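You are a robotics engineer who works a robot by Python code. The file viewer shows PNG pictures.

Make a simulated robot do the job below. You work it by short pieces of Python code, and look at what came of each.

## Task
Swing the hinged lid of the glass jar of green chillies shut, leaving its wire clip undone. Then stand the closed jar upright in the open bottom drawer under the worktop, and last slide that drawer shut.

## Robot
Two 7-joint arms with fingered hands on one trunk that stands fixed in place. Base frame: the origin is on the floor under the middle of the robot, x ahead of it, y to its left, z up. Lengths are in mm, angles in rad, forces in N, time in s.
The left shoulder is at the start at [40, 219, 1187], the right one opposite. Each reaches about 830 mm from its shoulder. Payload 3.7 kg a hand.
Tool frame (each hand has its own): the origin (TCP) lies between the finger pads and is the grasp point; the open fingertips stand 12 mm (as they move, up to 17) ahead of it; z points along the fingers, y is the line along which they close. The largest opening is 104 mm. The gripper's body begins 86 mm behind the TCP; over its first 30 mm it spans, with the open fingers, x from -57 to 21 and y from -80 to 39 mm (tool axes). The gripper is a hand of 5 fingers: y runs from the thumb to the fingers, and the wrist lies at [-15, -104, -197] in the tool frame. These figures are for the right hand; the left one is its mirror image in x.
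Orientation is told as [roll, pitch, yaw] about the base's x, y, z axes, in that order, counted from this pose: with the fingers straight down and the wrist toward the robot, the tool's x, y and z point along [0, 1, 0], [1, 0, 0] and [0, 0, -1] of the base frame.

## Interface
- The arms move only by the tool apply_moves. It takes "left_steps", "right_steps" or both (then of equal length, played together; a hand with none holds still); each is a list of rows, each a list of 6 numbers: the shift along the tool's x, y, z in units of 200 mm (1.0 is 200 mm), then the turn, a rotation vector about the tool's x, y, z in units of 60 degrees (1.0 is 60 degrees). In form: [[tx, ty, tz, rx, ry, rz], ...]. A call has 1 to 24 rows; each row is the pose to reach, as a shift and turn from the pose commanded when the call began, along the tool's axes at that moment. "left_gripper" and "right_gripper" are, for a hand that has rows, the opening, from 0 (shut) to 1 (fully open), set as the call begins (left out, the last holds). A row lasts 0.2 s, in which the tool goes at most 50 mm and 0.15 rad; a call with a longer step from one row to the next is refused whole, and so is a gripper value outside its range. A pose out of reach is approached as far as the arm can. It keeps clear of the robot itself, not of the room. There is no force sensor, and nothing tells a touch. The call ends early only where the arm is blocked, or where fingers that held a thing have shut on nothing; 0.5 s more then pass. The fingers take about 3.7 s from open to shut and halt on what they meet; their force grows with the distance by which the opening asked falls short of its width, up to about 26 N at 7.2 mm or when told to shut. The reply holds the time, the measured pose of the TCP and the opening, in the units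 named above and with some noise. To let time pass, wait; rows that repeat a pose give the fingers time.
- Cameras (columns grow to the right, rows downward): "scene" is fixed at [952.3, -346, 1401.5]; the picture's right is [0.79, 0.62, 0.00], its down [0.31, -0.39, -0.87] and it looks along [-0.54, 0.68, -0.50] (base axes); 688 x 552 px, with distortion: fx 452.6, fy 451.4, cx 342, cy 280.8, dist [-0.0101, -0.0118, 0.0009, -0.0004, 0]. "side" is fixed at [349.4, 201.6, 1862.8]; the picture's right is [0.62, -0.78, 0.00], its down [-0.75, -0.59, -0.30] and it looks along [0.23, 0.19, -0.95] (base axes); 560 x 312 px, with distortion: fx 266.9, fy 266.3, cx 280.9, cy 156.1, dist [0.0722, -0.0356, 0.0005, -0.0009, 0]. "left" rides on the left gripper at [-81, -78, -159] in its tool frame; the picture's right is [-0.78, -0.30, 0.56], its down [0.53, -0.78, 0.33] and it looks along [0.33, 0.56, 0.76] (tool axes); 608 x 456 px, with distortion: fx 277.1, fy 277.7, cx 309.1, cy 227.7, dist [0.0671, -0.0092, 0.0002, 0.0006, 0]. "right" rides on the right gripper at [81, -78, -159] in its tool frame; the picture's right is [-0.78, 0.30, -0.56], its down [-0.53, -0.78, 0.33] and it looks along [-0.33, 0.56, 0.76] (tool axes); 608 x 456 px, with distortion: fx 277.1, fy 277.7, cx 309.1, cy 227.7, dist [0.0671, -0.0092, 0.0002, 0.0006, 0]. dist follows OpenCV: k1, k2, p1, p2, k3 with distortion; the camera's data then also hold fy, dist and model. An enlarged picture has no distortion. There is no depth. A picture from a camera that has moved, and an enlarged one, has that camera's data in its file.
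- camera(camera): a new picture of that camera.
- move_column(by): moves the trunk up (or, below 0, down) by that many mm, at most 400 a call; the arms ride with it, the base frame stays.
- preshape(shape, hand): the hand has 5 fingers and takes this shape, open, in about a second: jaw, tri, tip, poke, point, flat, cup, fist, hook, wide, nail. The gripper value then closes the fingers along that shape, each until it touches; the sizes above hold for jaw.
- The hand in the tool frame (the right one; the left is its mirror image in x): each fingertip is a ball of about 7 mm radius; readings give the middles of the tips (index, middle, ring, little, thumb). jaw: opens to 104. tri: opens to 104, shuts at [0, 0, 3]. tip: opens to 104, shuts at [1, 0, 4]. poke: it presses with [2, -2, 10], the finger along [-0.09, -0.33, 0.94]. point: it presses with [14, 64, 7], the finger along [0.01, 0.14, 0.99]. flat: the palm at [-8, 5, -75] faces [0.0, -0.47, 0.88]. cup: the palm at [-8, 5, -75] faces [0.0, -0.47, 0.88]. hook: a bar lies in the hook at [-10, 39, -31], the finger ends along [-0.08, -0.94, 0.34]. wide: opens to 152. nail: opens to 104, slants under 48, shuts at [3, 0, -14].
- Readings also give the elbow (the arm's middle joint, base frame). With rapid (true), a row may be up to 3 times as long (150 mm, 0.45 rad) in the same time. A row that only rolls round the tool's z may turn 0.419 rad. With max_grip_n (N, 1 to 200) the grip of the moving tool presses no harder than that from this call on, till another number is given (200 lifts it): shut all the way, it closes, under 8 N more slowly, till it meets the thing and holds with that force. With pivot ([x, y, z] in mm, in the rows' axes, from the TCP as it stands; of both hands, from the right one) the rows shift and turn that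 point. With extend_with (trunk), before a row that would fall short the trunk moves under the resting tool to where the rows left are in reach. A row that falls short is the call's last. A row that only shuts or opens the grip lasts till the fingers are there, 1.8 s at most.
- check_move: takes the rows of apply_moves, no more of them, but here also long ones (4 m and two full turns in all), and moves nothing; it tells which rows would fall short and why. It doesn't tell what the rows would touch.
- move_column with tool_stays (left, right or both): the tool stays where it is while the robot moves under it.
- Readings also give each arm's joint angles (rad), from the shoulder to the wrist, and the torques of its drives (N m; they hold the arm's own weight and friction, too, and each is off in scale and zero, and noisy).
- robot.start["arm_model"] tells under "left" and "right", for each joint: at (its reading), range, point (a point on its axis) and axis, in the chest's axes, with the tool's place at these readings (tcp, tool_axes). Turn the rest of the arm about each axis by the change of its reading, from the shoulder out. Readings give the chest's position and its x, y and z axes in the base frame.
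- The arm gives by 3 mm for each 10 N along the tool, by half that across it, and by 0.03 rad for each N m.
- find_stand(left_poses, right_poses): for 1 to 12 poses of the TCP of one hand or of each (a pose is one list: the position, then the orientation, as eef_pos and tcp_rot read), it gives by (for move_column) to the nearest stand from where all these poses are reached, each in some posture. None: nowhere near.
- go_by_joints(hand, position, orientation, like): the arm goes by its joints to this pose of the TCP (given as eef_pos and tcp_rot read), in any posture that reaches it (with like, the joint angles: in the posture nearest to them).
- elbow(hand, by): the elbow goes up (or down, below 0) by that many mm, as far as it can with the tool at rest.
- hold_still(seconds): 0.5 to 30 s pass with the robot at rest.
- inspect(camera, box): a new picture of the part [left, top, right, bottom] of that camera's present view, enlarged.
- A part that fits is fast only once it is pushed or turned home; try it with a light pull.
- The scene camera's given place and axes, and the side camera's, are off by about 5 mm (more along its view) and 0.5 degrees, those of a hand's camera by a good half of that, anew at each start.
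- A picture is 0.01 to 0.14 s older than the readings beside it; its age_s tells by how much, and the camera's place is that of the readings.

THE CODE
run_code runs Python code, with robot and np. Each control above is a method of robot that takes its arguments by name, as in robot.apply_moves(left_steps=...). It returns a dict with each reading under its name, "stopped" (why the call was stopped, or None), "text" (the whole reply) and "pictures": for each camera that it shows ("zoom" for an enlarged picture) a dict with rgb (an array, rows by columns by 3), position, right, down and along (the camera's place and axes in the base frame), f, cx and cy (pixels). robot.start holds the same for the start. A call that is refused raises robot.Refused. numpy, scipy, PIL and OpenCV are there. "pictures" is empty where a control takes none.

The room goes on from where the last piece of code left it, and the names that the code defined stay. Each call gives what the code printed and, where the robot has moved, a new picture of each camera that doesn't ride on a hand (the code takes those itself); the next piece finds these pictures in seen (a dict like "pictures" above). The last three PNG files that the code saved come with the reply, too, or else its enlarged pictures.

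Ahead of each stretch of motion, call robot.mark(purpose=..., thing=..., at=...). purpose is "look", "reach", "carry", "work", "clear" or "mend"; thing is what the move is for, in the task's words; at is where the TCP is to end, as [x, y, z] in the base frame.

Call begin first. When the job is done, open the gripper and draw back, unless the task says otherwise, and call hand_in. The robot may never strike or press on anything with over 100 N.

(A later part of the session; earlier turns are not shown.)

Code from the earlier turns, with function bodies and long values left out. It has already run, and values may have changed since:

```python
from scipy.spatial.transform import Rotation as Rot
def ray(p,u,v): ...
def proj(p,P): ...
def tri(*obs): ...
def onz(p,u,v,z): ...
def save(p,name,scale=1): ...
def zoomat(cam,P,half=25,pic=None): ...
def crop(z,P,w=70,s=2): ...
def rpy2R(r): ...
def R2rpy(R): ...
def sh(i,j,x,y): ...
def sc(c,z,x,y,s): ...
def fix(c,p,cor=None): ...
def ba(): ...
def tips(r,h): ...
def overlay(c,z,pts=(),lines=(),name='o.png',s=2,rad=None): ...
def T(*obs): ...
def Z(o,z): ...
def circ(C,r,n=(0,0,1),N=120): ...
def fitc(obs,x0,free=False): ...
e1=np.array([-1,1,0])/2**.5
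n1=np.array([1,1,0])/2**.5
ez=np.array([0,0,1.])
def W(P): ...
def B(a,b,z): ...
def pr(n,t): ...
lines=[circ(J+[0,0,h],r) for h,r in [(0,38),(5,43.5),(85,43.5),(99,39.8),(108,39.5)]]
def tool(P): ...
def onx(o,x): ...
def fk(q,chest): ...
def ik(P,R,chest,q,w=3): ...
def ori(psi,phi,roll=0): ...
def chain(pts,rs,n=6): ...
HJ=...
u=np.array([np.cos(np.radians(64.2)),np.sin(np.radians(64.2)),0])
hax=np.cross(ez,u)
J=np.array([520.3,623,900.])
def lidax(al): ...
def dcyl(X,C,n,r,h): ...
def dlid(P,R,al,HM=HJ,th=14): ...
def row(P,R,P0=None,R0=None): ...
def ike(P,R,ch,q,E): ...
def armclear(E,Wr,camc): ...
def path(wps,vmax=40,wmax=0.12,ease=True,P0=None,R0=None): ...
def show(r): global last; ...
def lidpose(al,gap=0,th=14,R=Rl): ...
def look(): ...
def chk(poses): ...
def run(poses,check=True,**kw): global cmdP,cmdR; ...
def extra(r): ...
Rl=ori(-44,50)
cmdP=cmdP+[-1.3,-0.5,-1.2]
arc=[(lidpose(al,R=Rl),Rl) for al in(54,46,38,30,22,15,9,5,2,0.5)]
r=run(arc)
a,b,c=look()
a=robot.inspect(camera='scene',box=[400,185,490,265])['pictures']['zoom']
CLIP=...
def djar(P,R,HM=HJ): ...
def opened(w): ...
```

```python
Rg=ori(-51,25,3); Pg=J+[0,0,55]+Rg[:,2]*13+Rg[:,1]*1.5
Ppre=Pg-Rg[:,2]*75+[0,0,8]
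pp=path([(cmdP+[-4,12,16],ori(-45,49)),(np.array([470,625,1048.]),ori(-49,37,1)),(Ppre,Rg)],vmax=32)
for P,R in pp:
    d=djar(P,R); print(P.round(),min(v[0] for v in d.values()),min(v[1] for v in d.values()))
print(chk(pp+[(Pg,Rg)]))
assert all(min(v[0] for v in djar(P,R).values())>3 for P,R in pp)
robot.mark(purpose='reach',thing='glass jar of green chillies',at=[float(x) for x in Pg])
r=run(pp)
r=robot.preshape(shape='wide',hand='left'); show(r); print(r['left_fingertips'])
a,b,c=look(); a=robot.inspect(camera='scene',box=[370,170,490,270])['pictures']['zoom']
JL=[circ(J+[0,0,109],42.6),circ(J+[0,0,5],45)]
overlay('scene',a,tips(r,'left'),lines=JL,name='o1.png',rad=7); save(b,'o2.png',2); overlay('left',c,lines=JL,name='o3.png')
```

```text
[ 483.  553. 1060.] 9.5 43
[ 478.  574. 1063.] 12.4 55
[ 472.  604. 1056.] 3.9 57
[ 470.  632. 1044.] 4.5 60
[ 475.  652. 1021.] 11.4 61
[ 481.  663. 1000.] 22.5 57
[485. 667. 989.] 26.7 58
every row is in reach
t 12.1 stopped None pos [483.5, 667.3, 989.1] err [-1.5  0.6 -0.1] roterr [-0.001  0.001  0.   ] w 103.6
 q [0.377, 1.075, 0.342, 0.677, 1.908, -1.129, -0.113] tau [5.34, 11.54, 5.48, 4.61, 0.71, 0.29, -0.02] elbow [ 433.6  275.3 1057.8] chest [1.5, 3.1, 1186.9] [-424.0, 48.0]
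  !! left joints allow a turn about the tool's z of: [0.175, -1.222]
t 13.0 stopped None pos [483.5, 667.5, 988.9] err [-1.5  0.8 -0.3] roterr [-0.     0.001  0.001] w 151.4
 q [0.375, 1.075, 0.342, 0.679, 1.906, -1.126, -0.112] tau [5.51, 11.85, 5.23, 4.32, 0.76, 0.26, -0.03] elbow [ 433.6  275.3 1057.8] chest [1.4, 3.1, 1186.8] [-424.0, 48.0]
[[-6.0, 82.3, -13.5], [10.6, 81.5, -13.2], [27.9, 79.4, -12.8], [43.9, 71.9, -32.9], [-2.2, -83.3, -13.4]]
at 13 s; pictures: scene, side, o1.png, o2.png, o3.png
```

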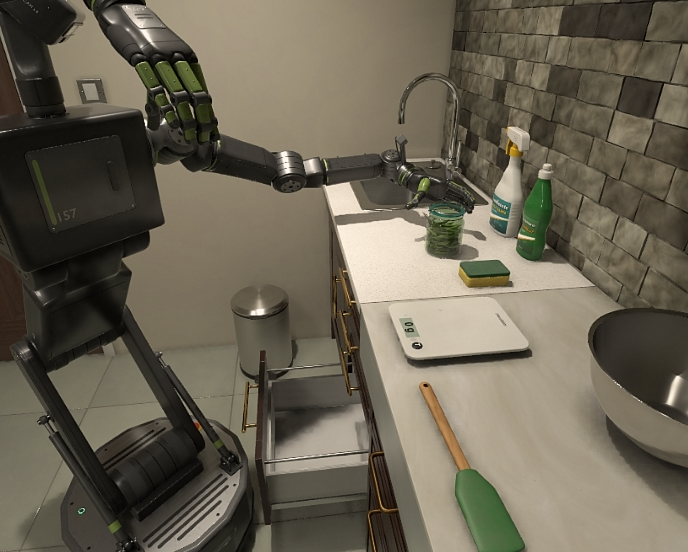

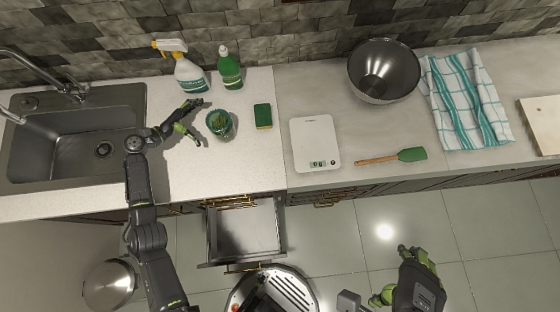

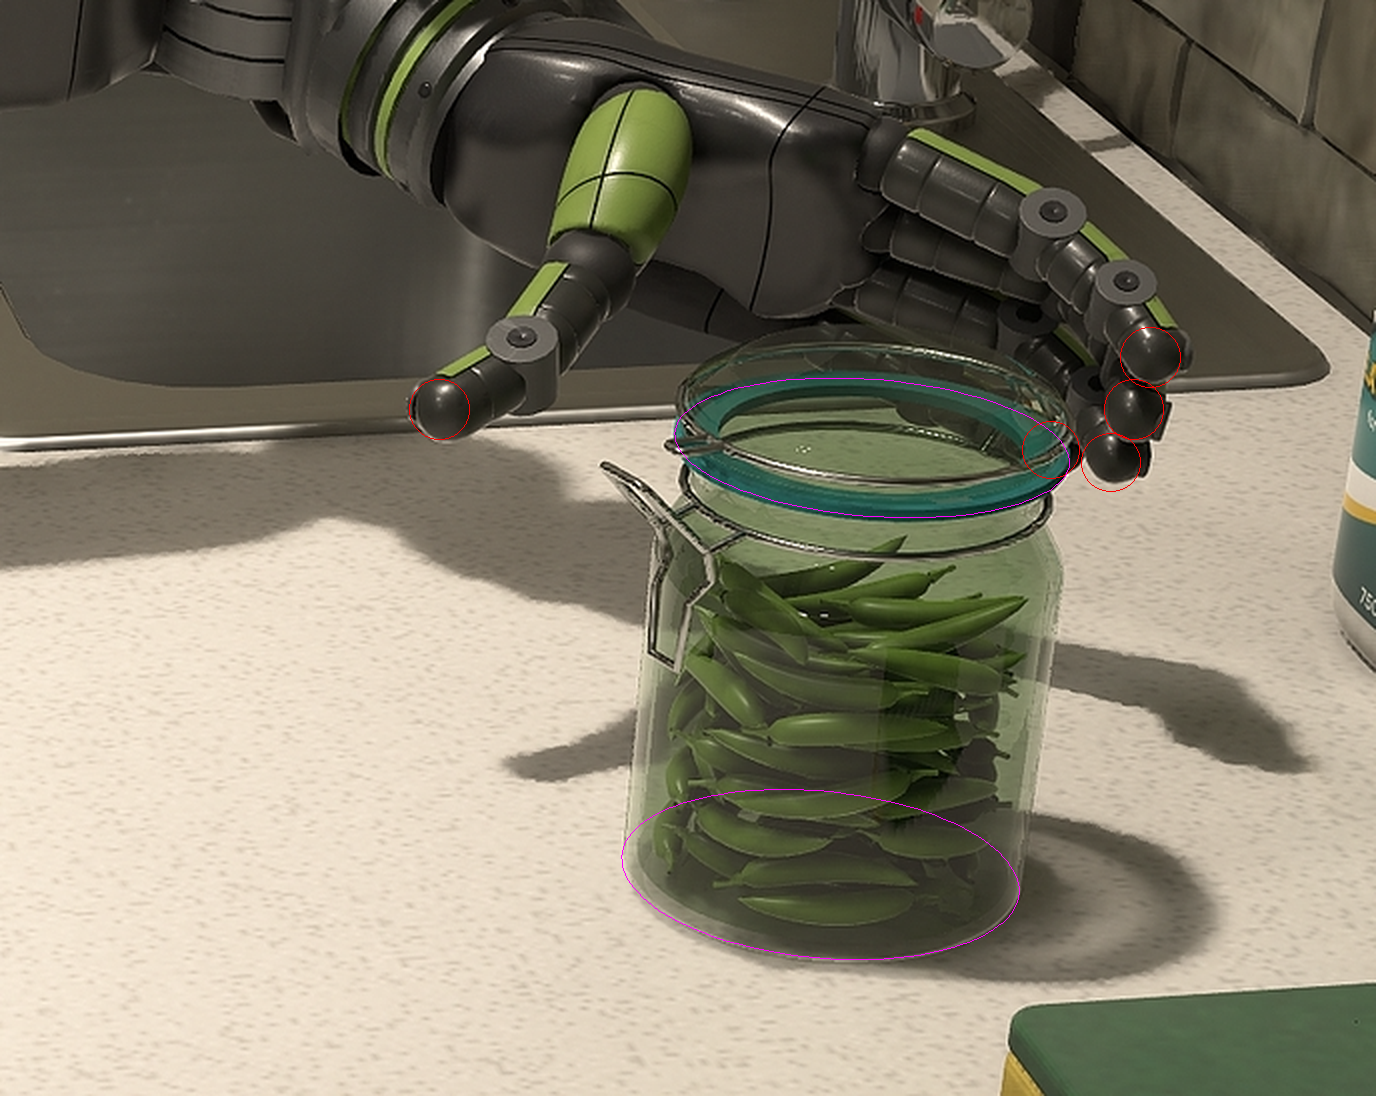

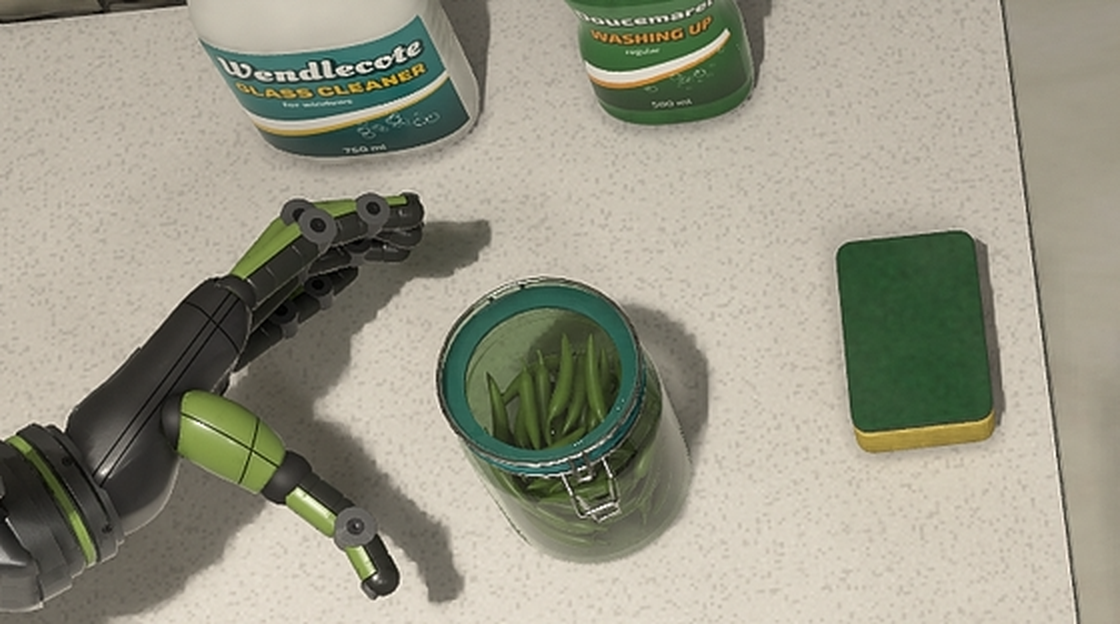

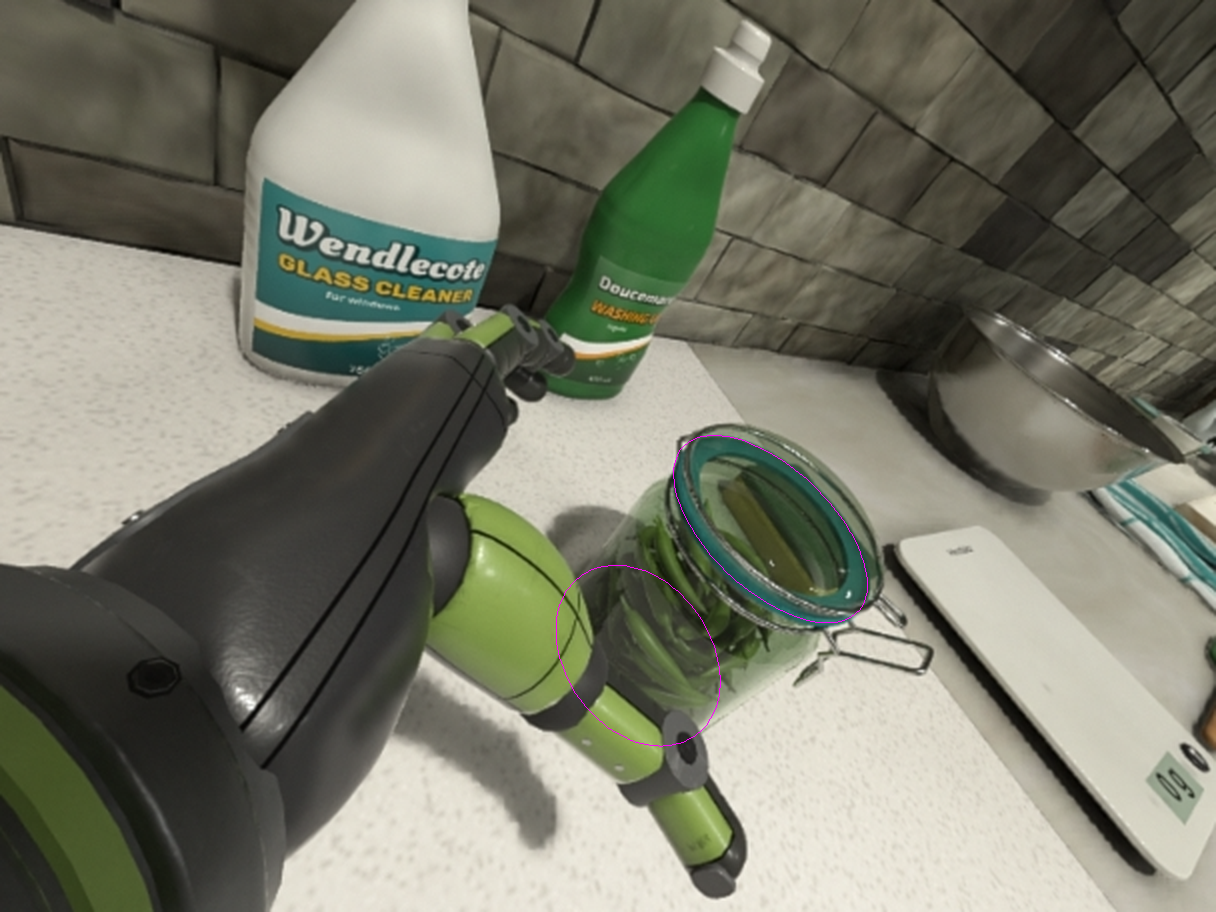

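```python
RL=rpy2R(r['left_tcp_rot']); PL=np.array(r['left_eef_pos'])
for n,pa,pb,pc in [('iPIP',(1053,210),(317,225),(523,325)),('iDIP',(1126,281),(373,208),(553,340)),('tIP',(519,337),(356,526),(685,748)),('tMCP',(592,262),(287,478),(560,682)),('ttip',(441,408),(380,579),None),('tseam',(606,174),(248,455),(577,607)),('iMCP',(885,152),(230,295),None)]:
    o=[sc('scene',a,*pa,2),sc('side',b,*pb,2)]+([sc('left',c,*pc,2)] if pc else [])
    t=T(*o); print(n,tool(t[0]),t[1])
```

```text
iPIP [-19.1  63.8 -49.4] [0.8, 0.6, 0.4]
iDIP [-16.6  76.6 -27. ] [1.1, 0.1, 1.1]
tIP [-12.5 -64.  -24.6] [0.5, 0.8, 0.7]
tMCP [ -5.  -44.2 -53.4] [2.9, 1.8, 2.9]
ttip [ -4.3 -82.8 -11.9] [0.3, 0.3]
tseam [-21.5 -40.  -68.1] [1.5, 1.9, 0.5]
iMCP [-12.   30.2 -80. ] [1.0, 1.0]
at 13 s; pictures: none, as the robot has not moved
```

```python
HW=dict(HJ)
HW['index']=chain([(-12,30,-80),(-9,63,-49),(-7,76,-27),(-6,82.3,-13.5)],[10,9,8,7])
HW['middle']=chain([(7,37,-82),(10,74,-56),(11,82,-29),(10.6,81.5,-13.2)],[10,9.5,8.5,7])
HW['ring']=chain([(27,35,-84),(28,69,-56),(28,78,-29),(28,79.4,-12.8)],[10,9,8,7])
HW['little']=chain([(46,28,-90),(45,54,-63),(44,66,-46),(44,72,-33)],[10,8,7,7])
HW['thumb']=chain([(-6,-38,-98),(-5,-41,-75),(-4,-45,-53),(-2,-63,-24),(-2,-83.3,-13.4)],[13,16,11.5,10,7.5])
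def opened(w):
    t=(w-104)/48; return {k:HJ[k]*(1-t)+HW[k]*t for k in HJ}
for dep,dy in[(13,1.5),(13,-3),(17,-4)]:
    Pg=J+[0,0,56]+Rg[:,2]*dep+Rg[:,1]*dy
    for w in(152,120,110,100,90): d=djar(Pg,Rg,opened(w)); print(dep,dy,w,[d[k] for k in list(d)[:6]])
```

```text
13 1.5 152 [(8.3, 85, 91, 59), (20.3, 98, 81, 44), (28.0, 108, 59, 28), (31.5, 120, 29, 21), (-0.1, 18, 74, 46), (9.1, 76, 96, 35)]
13 1.5 120 [(0.5, 84, 82, 53), (16.9, 98, 45, 38), (17.5, 108, 31, 24), (18.8, 117, 27, 18), (-3.4, 12, 67, 41), (9.1, 76, 96, 35)]
13 1.5 110 [(-3.1, 82, 81, 52), (12.6, 98, 43, 36), (13.4, 108, 29, 22), (14.8, 114, 25, 16), (-4.8, 10, 64, 40), (9.1, 76, 96, 35)]
13 1.5 100 [(-7.1, 80, 76, 50), (8.6, 98, 41, 34), (9.4, 107, 28, 21), (10.8, 111, 24, 15), (-6.5, 8, 64, 38), (9.1, 76, 96, 35)]
13 1.5 90 [(-11.4, 76, 74, 48), (4.8, 95, 39, 32), (5.6, 103, 27, 20), (6.9, 108, 23, 14), (-8.3, 8, 63, 37), (9.1, 76, 96, 35)]
13 -3 152 [(5.3, 81, 91, 59), (18.2, 95, 81, 44), (25.4, 106, 59, 28), (27.5, 117, 28, 21), (3.5, 20, 74, 46), (8.2, 74, 96, 35)]
13 -3 120 [(-3.4, 80, 82, 53), (12.4, 95, 45, 38), (13.0, 106, 30, 23), (14.8, 114, 25, 17), (0.7, 14, 67, 41), (8.2, 74, 96, 35)]
13 -3 110 [(-7.0, 78, 77, 51), (8.2, 95, 43, 36), (8.9, 106, 29, 22), (10.8, 111, 24, 16), (-0.7, 12, 67, 40), (8.2, 74, 96, 35)]
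13 -3 100 [(-11.3, 76, 76, 50), (4.2, 95, 41, 34), (5.0, 103, 28, 21), (6.9, 108, 24, 15), (-2.3, 10, 63, 38), (8.2, 74, 96, 35)]
13 -3 90 [(-15.7, 73, 74, 48), (0.5, 91, 39, 32), (1.1, 99, 26, 19), (2.9, 105, 23, 14), (-4.0, 8, 63, 37), (8.2, 74, 96, 35)]
17 -4 152 [(1.7, 78, 89, 57), (14.6, 92, 79, 42), (21.9, 103, 57, 26), (25.0, 115, 28, 19), (2.2, 18, 72, 44), (4.4, 70, 94, 33)]
17 -4 120 [(-6.0, 77, 80, 51), (11.7, 92, 72, 36), (12.0, 103, 29, 22), (12.3, 112, 25, 16), (-0.1, 13, 69, 39), (4.4, 70, 94, 33)]
17 -4 110 [(-9.6, 76, 79, 50), (7.9, 92, 41, 34), (8.1, 103, 27, 20), (8.3, 109, 23, 14), (-1.2, 11, 65, 38), (4.4, 70, 94, 33)]
17 -4 100 [(-13.4, 74, 74, 48), (4.2, 92, 39, 32), (4.2, 102, 26, 19), (4.4, 106, 22, 13), (-2.6, 9, 65, 36), (4.4, 70, 94, 33)]
17 -4 90 [(-17.7, 71, 72, 46), (0.8, 90, 37, 30), (0.5, 98, 25, 18), (0.4, 103, 22, 12), (-4.1, 8, 61, 35), (4.4, 70, 94, 33)]
at 13 s; pictures: none, as the robot has not moved
```

```python
cmdP=cmdP+[-1.4,0.7,-0.2]
Rg=ori(-51,23,3); Pg=J+[0,0,57]+Rg[:,2]*9+Rg[:,1]*(-2)
pp=path([(Pg-Rg[:,2]*35+[0,0,-2],Rg),(Pg,Rg)],vmax=20)
for P,R in pp:
    d=djar(P,R,HW); print(P.round(),min(v[0] for v in d.values()),min(v[1] for v in d.values()))
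r=run(pp)
a=robot.inspect(camera='scene',box=[390,185,490,270])['pictures']['zoom']; overlay('scene',a,tips(r,'left'),lines=JL,name='o0.png',rad=7,s=1)
r=run([(Pg,Rg)],left_gripper=0); print(r['left_fingertips'])
a=robot.inspect(camera='scene',box=[390,185,490,270])['pictures']['zoom']; overlay('scene',a,tips(r,'left'),lines=JL,name='o1.png',rad=7)
b=robot.inspect(camera='side',box=[185,100,245,150])['pictures']['zoom']; overlay('side',b,lines=JL,name='o2.png')
```

```text
[486. 663. 984.] 43.3 74
[493. 654. 976.] 35.8 66
[501. 643. 967.] 26.8 54
[511. 630. 960.] 17.6 40
[520. 620. 955.] 9.5 29
[524. 615. 953.] 5.3 23
t 14.6 stopped None pos [523.9, 615.0, 953.7] err [-0.2 -0.4  0.3] roterr [0.    0.001 0.001] w 152.0
 q [0.33, 0.937, 0.335, 0.824, 1.871, -0.99, -0.066] tau [5.82, 11.25, 5.83, 4.71, 0.7, 0.26, -0.06] elbow [ 422.4  254.8 1020.1] chest [1.8, 2.8, 1186.8] [-424.0, 48.0]
  !! left joints allow a turn about the tool's z of: [0.349, -1.396]
t 17.5 stopped None pos [523.9, 615.1, 953.6] err [-0.2 -0.3  0.2] roterr [ 0.001 -0.004  0.002] w 89.5
 q [0.332, 0.937, 0.339, 0.822, 1.873, -0.99, -0.072] tau [5.62, 10.07, 5.24, 4.75, 0.58, 0.03, -0.05] elbow [ 422.4  254.8 1020.1] chest [1.8, 3.0, 1186.9] [-424.0, 48.0]
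  !! left joints allow a turn about the tool's z of: [0.349, -1.396]
[[-4.5, 55.4, 3.2], [11.5, 49.3, 3.4], [27.9, 49.4, 0.1], [42.0, 51.8, -15.8], [-0.1, -48.1, 4.3]]
at 17 s; pictures: scene, side, o0.png, o1.png, o2.png
```

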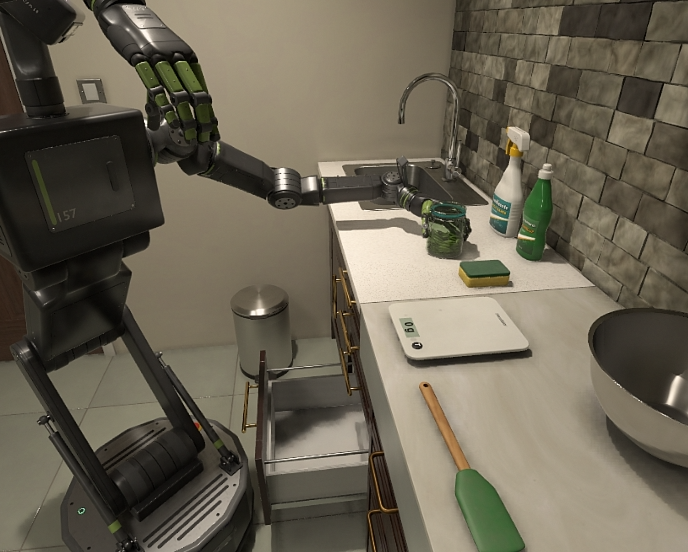

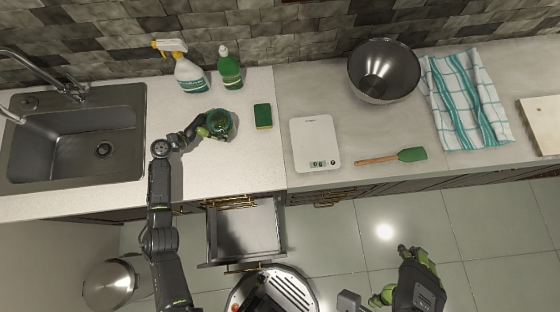

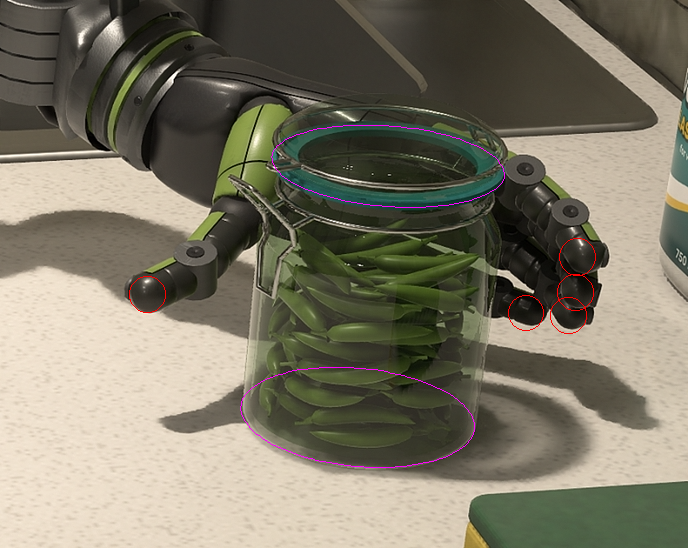

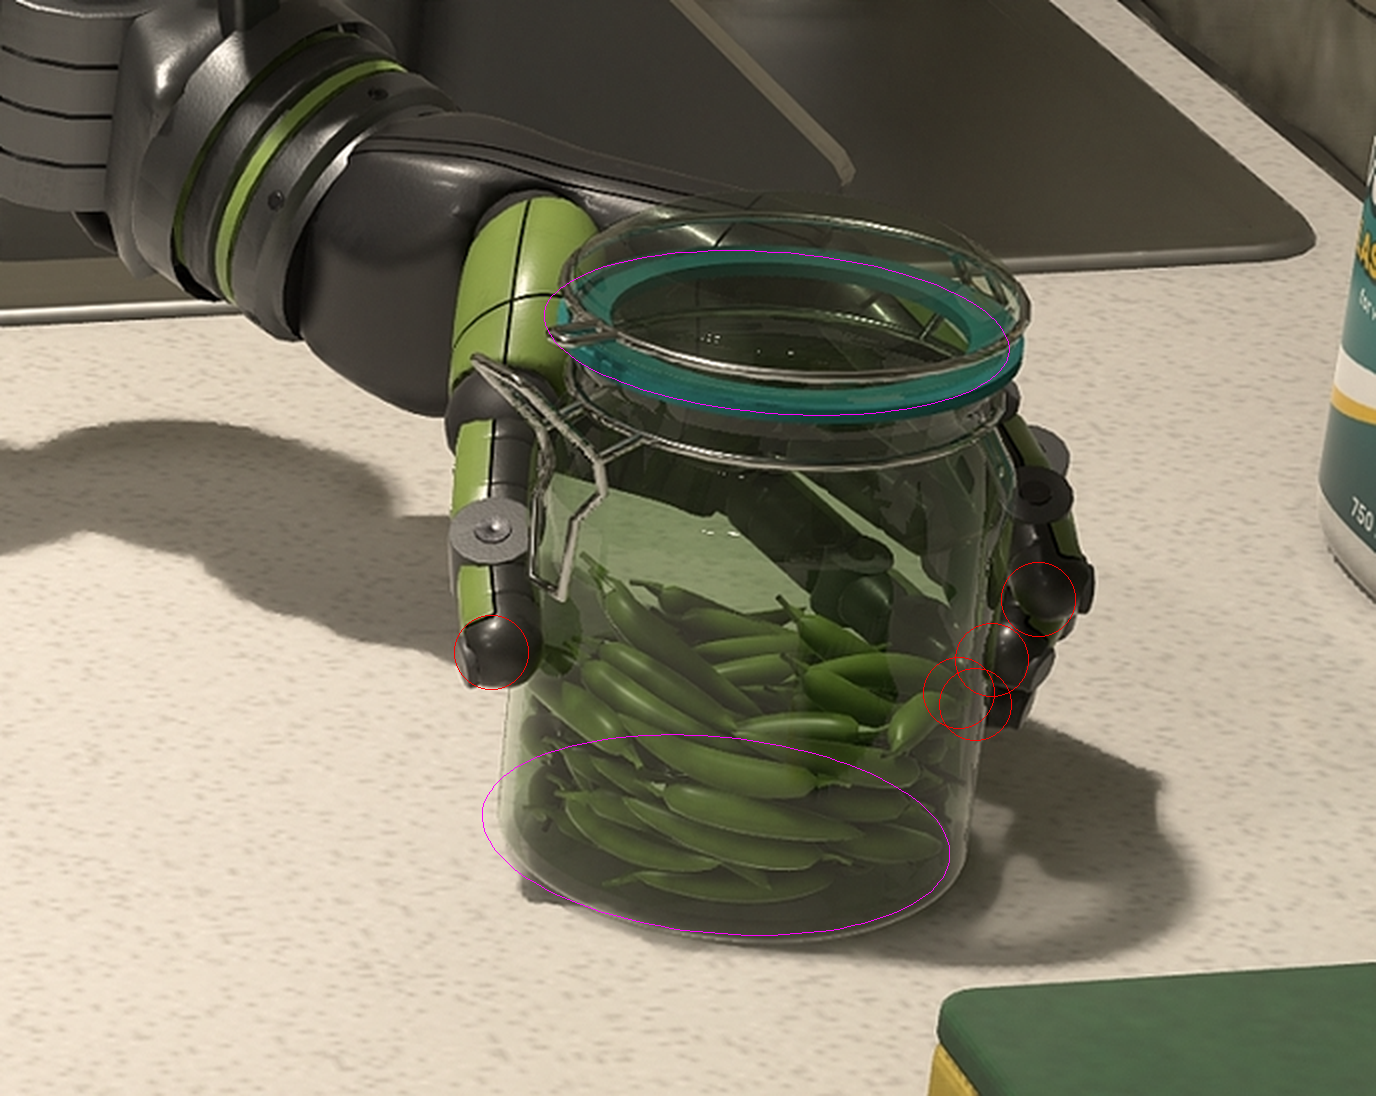

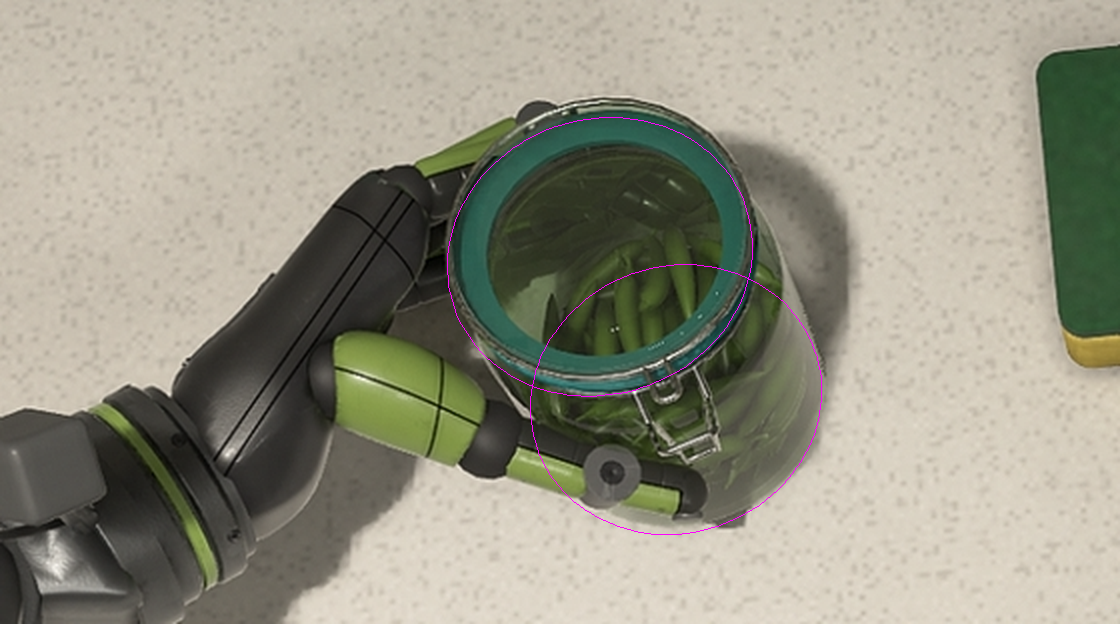

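```python
J1=J+[2.6,1.6,0]; jt=(J1-Pg)@Rg; jup=ez@Rg
def jpose(Jb,psi):
    R=Rot.from_euler('z',psi+51,degrees=True).as_matrix()@Rg; return np.array(Jb)-R@jt,R
Cg=robot.camera(camera='left')['pictures']['left']
robot.mark(purpose='carry',thing='closed jar of green chillies',at=[float(x) for x in jpose(B(500,5,182),-85)[0]])
r=run([jpose(J1+d,-51) for d in([0,0,5],[0,0,15],[-2,-2,30],[-6,-6,42],[-10,-10,48])])
def jl(r):
    R=rpy2R(r['left_tcp_rot']); Jb=np.array(r['left_eef_pos'])+R@jt; up=R@jup
    return Jb,[circ(Jb+109*up,42.6,up),circ(Jb+5*up,45,up)]
Jb,JL=jl(r); print(Jb,r['left_fingertips'])
a=zoomat('scene',Jb+[0,0,50],50); overlay('scene',a,lines=JL,name='o1.png')
b=zoomat('side',Jb+[0,0,50],25); overlay('side',b,lines=JL,name='o2.png')
c=robot.camera(camera='left')['pictures']['left']; save(np.hstack([Cg['rgb'],c['rgb']]),'o3.png')
```

```text
t 19.0 stopped None pos [513.9, 605.1, 1000.7] err [-0.2 -0.3 -0.7] roterr [-0.001 -0.     0.001] w 88.6
 q [0.171, 1.016, 0.386, 1.052, 1.892, -0.93, 0.131] tau [7.31, 12.26, 8.81, 5.07, 1.35, 0.64, 0.02] elbow [ 408.8  291.9 1033. ] chest [1.8, 3.4, 1186.4] [-424.0, 48.0]
  !! left joints allow a turn about the tool's z of: [0.698, -1.571]
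[512.68990796 614.23967238 947.30974435] [[-5.0, 52.6, 2.7], [11.7, 49.2, 3.8], [27.9, 49.4, 0.1], [43.3, 50.0, -15.3], [2.2, -48.7, 4.5]]
at 19 s; pictures: scene, side, o1.png, o2.png, o3.png
```

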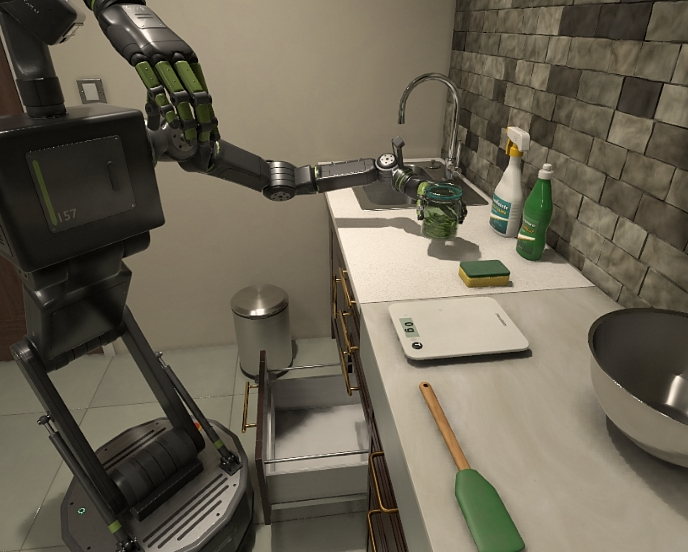

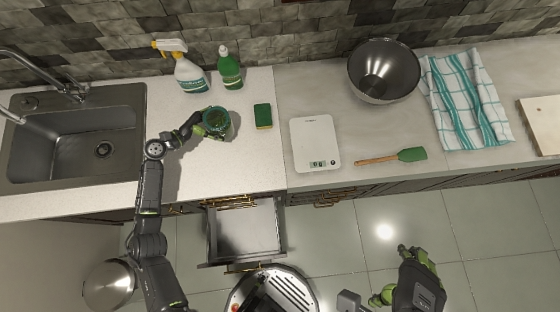

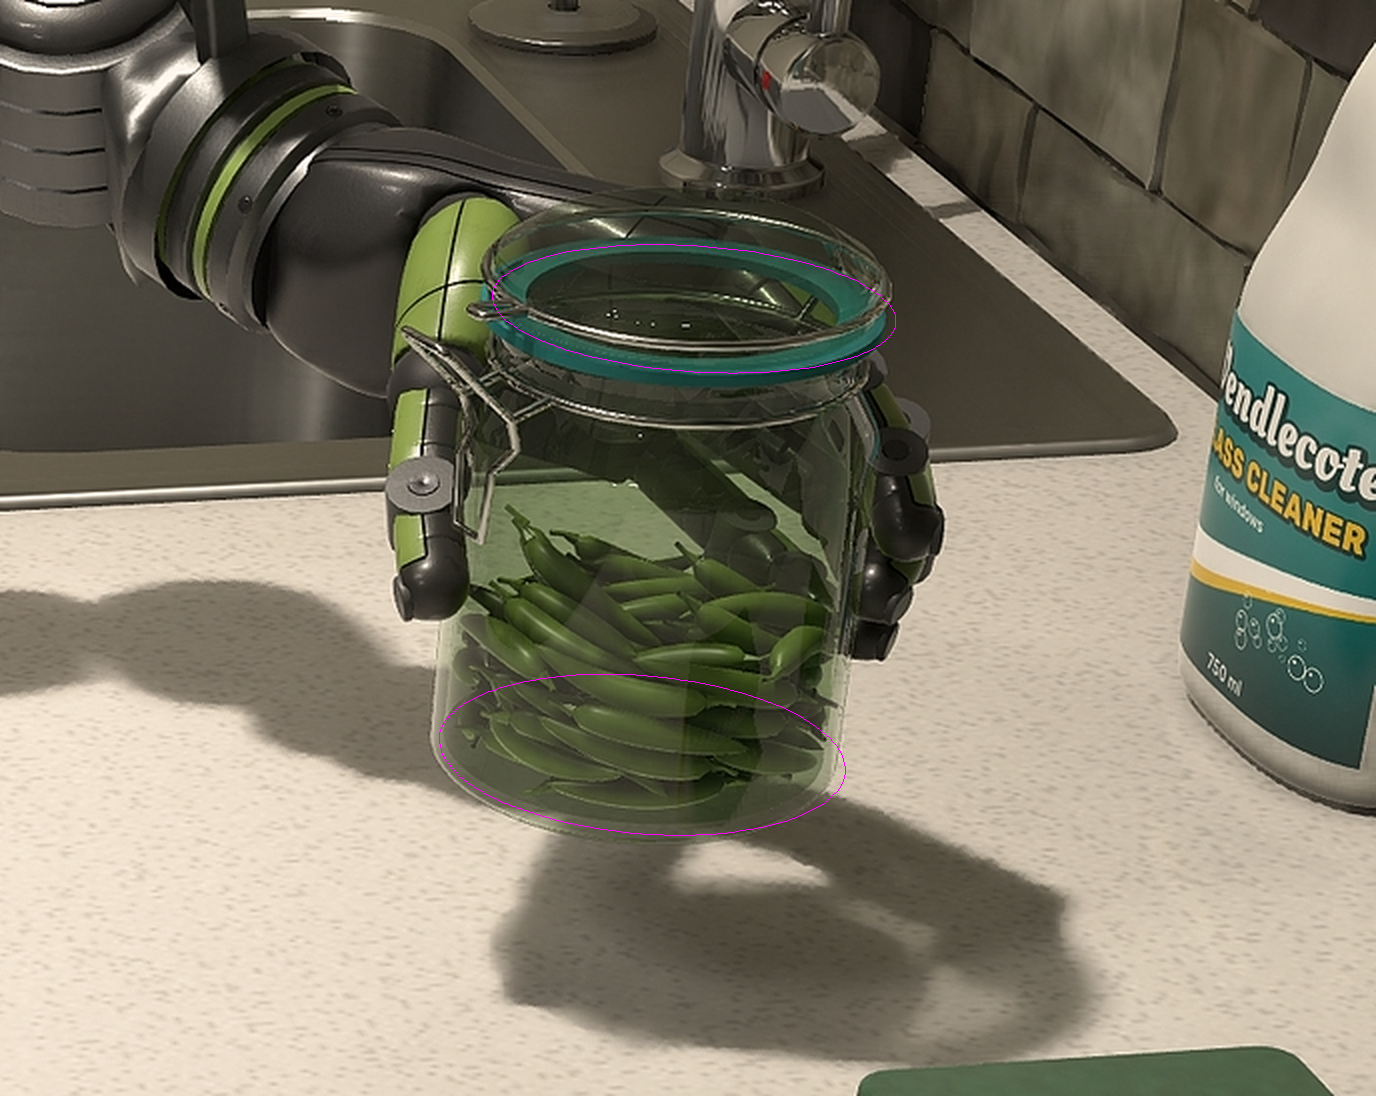

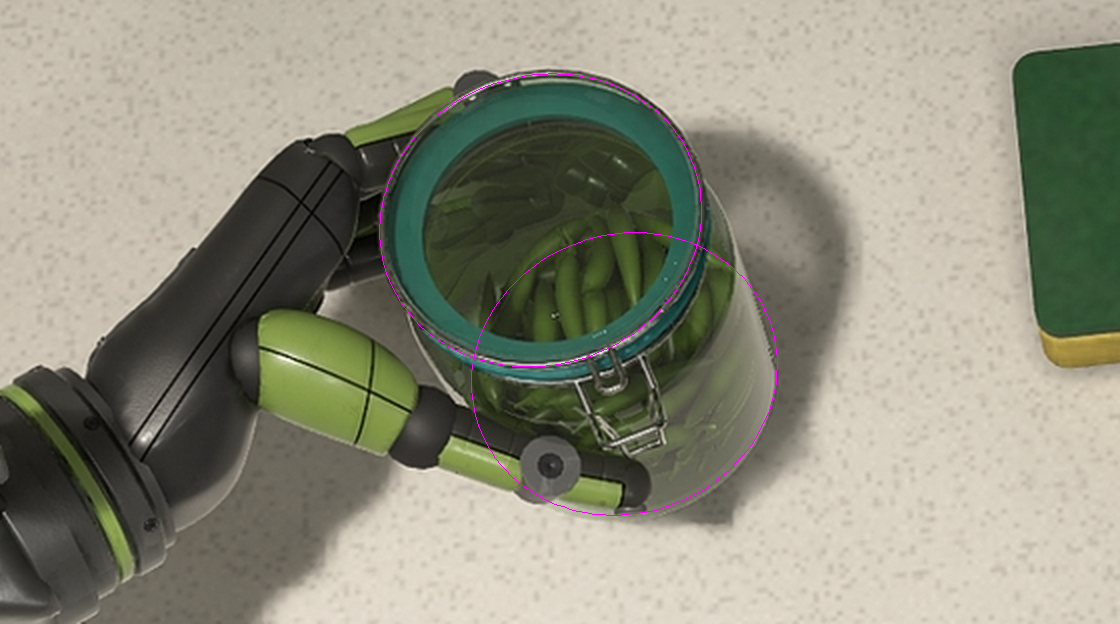

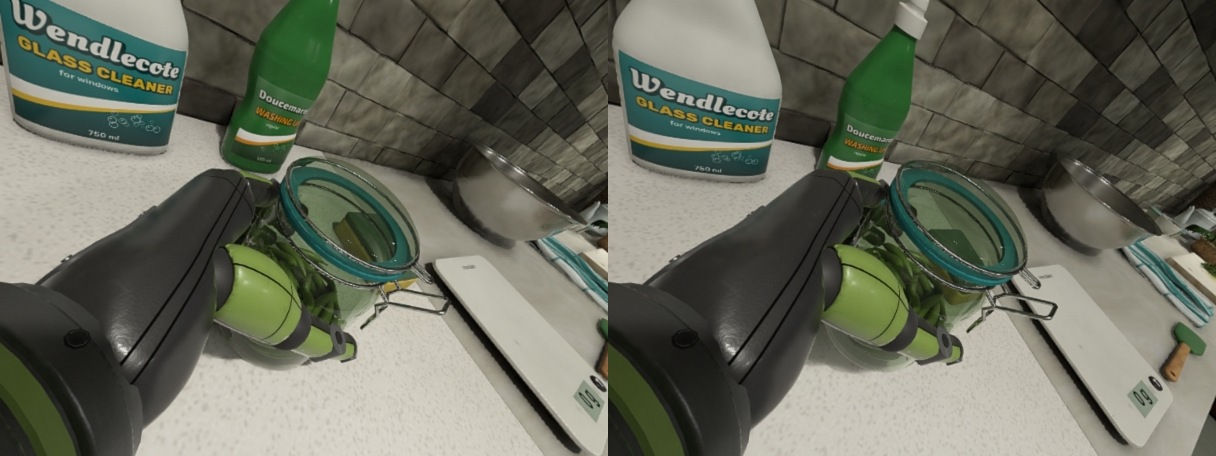

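```python
def dbox(S,lo,hi):
    d=np.maximum(np.array(lo)-S,S-np.array(hi)); return np.linalg.norm(np.maximum(d,0),axis=1)+np.minimum(d.max(1),0)
def boxes(s=0):
    Bx={'top':([563,-2000,866],[1100,1500,900]),'top2':([563,-2000,800],[1100,-141,900]),'cab':([605,-2000,436],[1100,1500,900]),'cabL':([605,326,100],[1100,1500,900]),'vh':([560,350,560],[606,400,850]),
    'front':([306+s,-119,150],[323+s,324,435]),'inner':([323+s,-90,170],[338+s,298,320]),'left':([323+s,282,170],[800,298,380]),'right':([323+s,-90,170],[800,-74,380]),'floor':([323+s,-90,160],[800,298,182]),'handle':([261+s,4,397],[273+s,204,409])}
    for z in(508,652,796): Bx['h%d'%z]=([560,4,z-7],[606,205,z+7])
    return Bx
WM=np.array([n1,e1,ez]).T
def env(P,R,HM=HJ,jar=False,elbow=None,s=0,skip=()):
    A=np.vstack(list(HM.values())); X=P+A[:,:3]@R.T; rr=A[:,3]
    if jar:
        Jb=P+R@jt; up=R@jup; C=np.vstack([circ(Jb+up*h,45,up,24) for h in(0,40,80,125)]+[P+((CLIP[:,:3]-J+J1-Pg)@Rg)@R.T]); X=np.vstack([X,C]); rr=np.r_[rr,np.zeros(len(C))]
    if elbow is not None:
        F=chain([P+R@[15,-104,-197],elbow],[48,55],20); X=np.vstack([X,F[:,:3]]); rr=np.r_[rr,F[:,3]]
    S=X@WM; o={k:round(float((dbox(S,*v)-rr).min())) for k,v in boxes(s).items() if k not in skip}
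    return sorted(o.items(),key=lambda t:t[1])[:3]
pp=path([jpose(B(610,40,952),-60),jpose(B(465,18,938),-72),jpose(B(440,8,850),-80),jpose(B(440,0,700),-85)],vmax=36)
for P,R in pp: print(W(P),env(P,R,jar=True))
print(len(pp),chk(pp+[jpose(B(470,-3,640),-85),jpose(B(500,-3,582),-85)]))
assert min(env(P,R,jar=True)[0][1] for P,R in pp)>20
r=run(pp)
Jb,JL=jl(r); print(W(Jb),r['left_fingertips'])
a=zoomat('scene',Jb+[0,0,100],90); overlay('scene',a,lines=JL,name='o1.png')
b=zoomat('side',Jb+[0,0,50],55); overlay('side',b,lines=JL,name='o2.png')
c2=robot.camera(camera='left')['pictures']['left']; save(np.hstack([c['rgb'],c2['rgb']]),'o3.png')
```

```text
[ 777.6   62.1 1002.2] [('top', 49), ('cab', 49), ('cabL', 115)]
[ 749.6   57.2 1003.5] [('top', 50), ('cab', 50), ('cabL', 117)]
[ 714.5   51.3 1004.6] [('top', 51), ('cab', 51), ('cabL', 120)]
[ 679.3   45.5 1005.1] [('top', 52), ('cab', 52), ('cabL', 122)]
[ 644.2   39.9 1005.3] [('top', 52), ('cab', 52), ('cabL', 125)]
[ 609.    34.5 1005.4] [('top', 52), ('cab', 52), ('cabL', 132)]
[ 573.7   29.6 1004.9] [('top', 51), ('cab', 51), ('top2', 142)]
[ 538.4   25.3 1003.2] [('top', 50), ('cab', 52), ('top2', 137)]
[ 503.2   20.9 1000.2] [('top', 47), ('cab', 68), ('top2', 139)]
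[468.4  15.8 994.9] [('top', 59), ('cab', 88), ('h796', 144)]
[445.    9.4 972.2] [('top', 59), ('cab', 95), ('h796', 131)]
[435.9   6.4 937.9] [('top', 48), ('cab', 86), ('h796', 108)]
[431.5   4.3 902.7] [('top', 40), ('cab', 82), ('h796', 86)]
[430.    2.7 867.1] [('top', 40), ('h796', 64), ('cab', 82)]
[429.2   1.2 831.6] [('h796', 41), ('top', 44), ('cab', 81)]
[ 4.294e+02 -4.000e-01  7.960e+02] [('h796', 35), ('top', 40), ('cab', 80)]
[430.4  -2.  767.6] [('h796', 36), ('top', 45), ('cab', 78)]
[431.2  -2.9 753.4] [('h796', 33), ('top', 51), ('cab', 77)]
18 every row is in reach
t 23.6 stopped None pos [307.0, 304.3, 754.2] err [0.  1.5 0.8] roterr [-0.001 -0.003  0.004] w 88.1
 q [-0.407, 0.372, 0.457, 1.482, 1.89, -1.203, -0.499] tau [1.64, 5.08, 5.26, 5.87, 1.59, -0.48, 0.07] elbow [201.5 283.5 909.4] chest [0.9, 1.1, 1186.7] [-424.0, 48.0]
  !! left joints allow a turn about the tool's z of: [1.222, -3.665]
[441.1   0.9 700.8] [[-4.9, 51.1, 3.4], [11.7, 48.5, 4.5], [28.9, 49.3, 1.2], [43.3, 50.0, -15.3], [1.2, -49.3, 3.9]]
at 24 s; pictures: scene, side, o1.png, o2.png, o3.png
```

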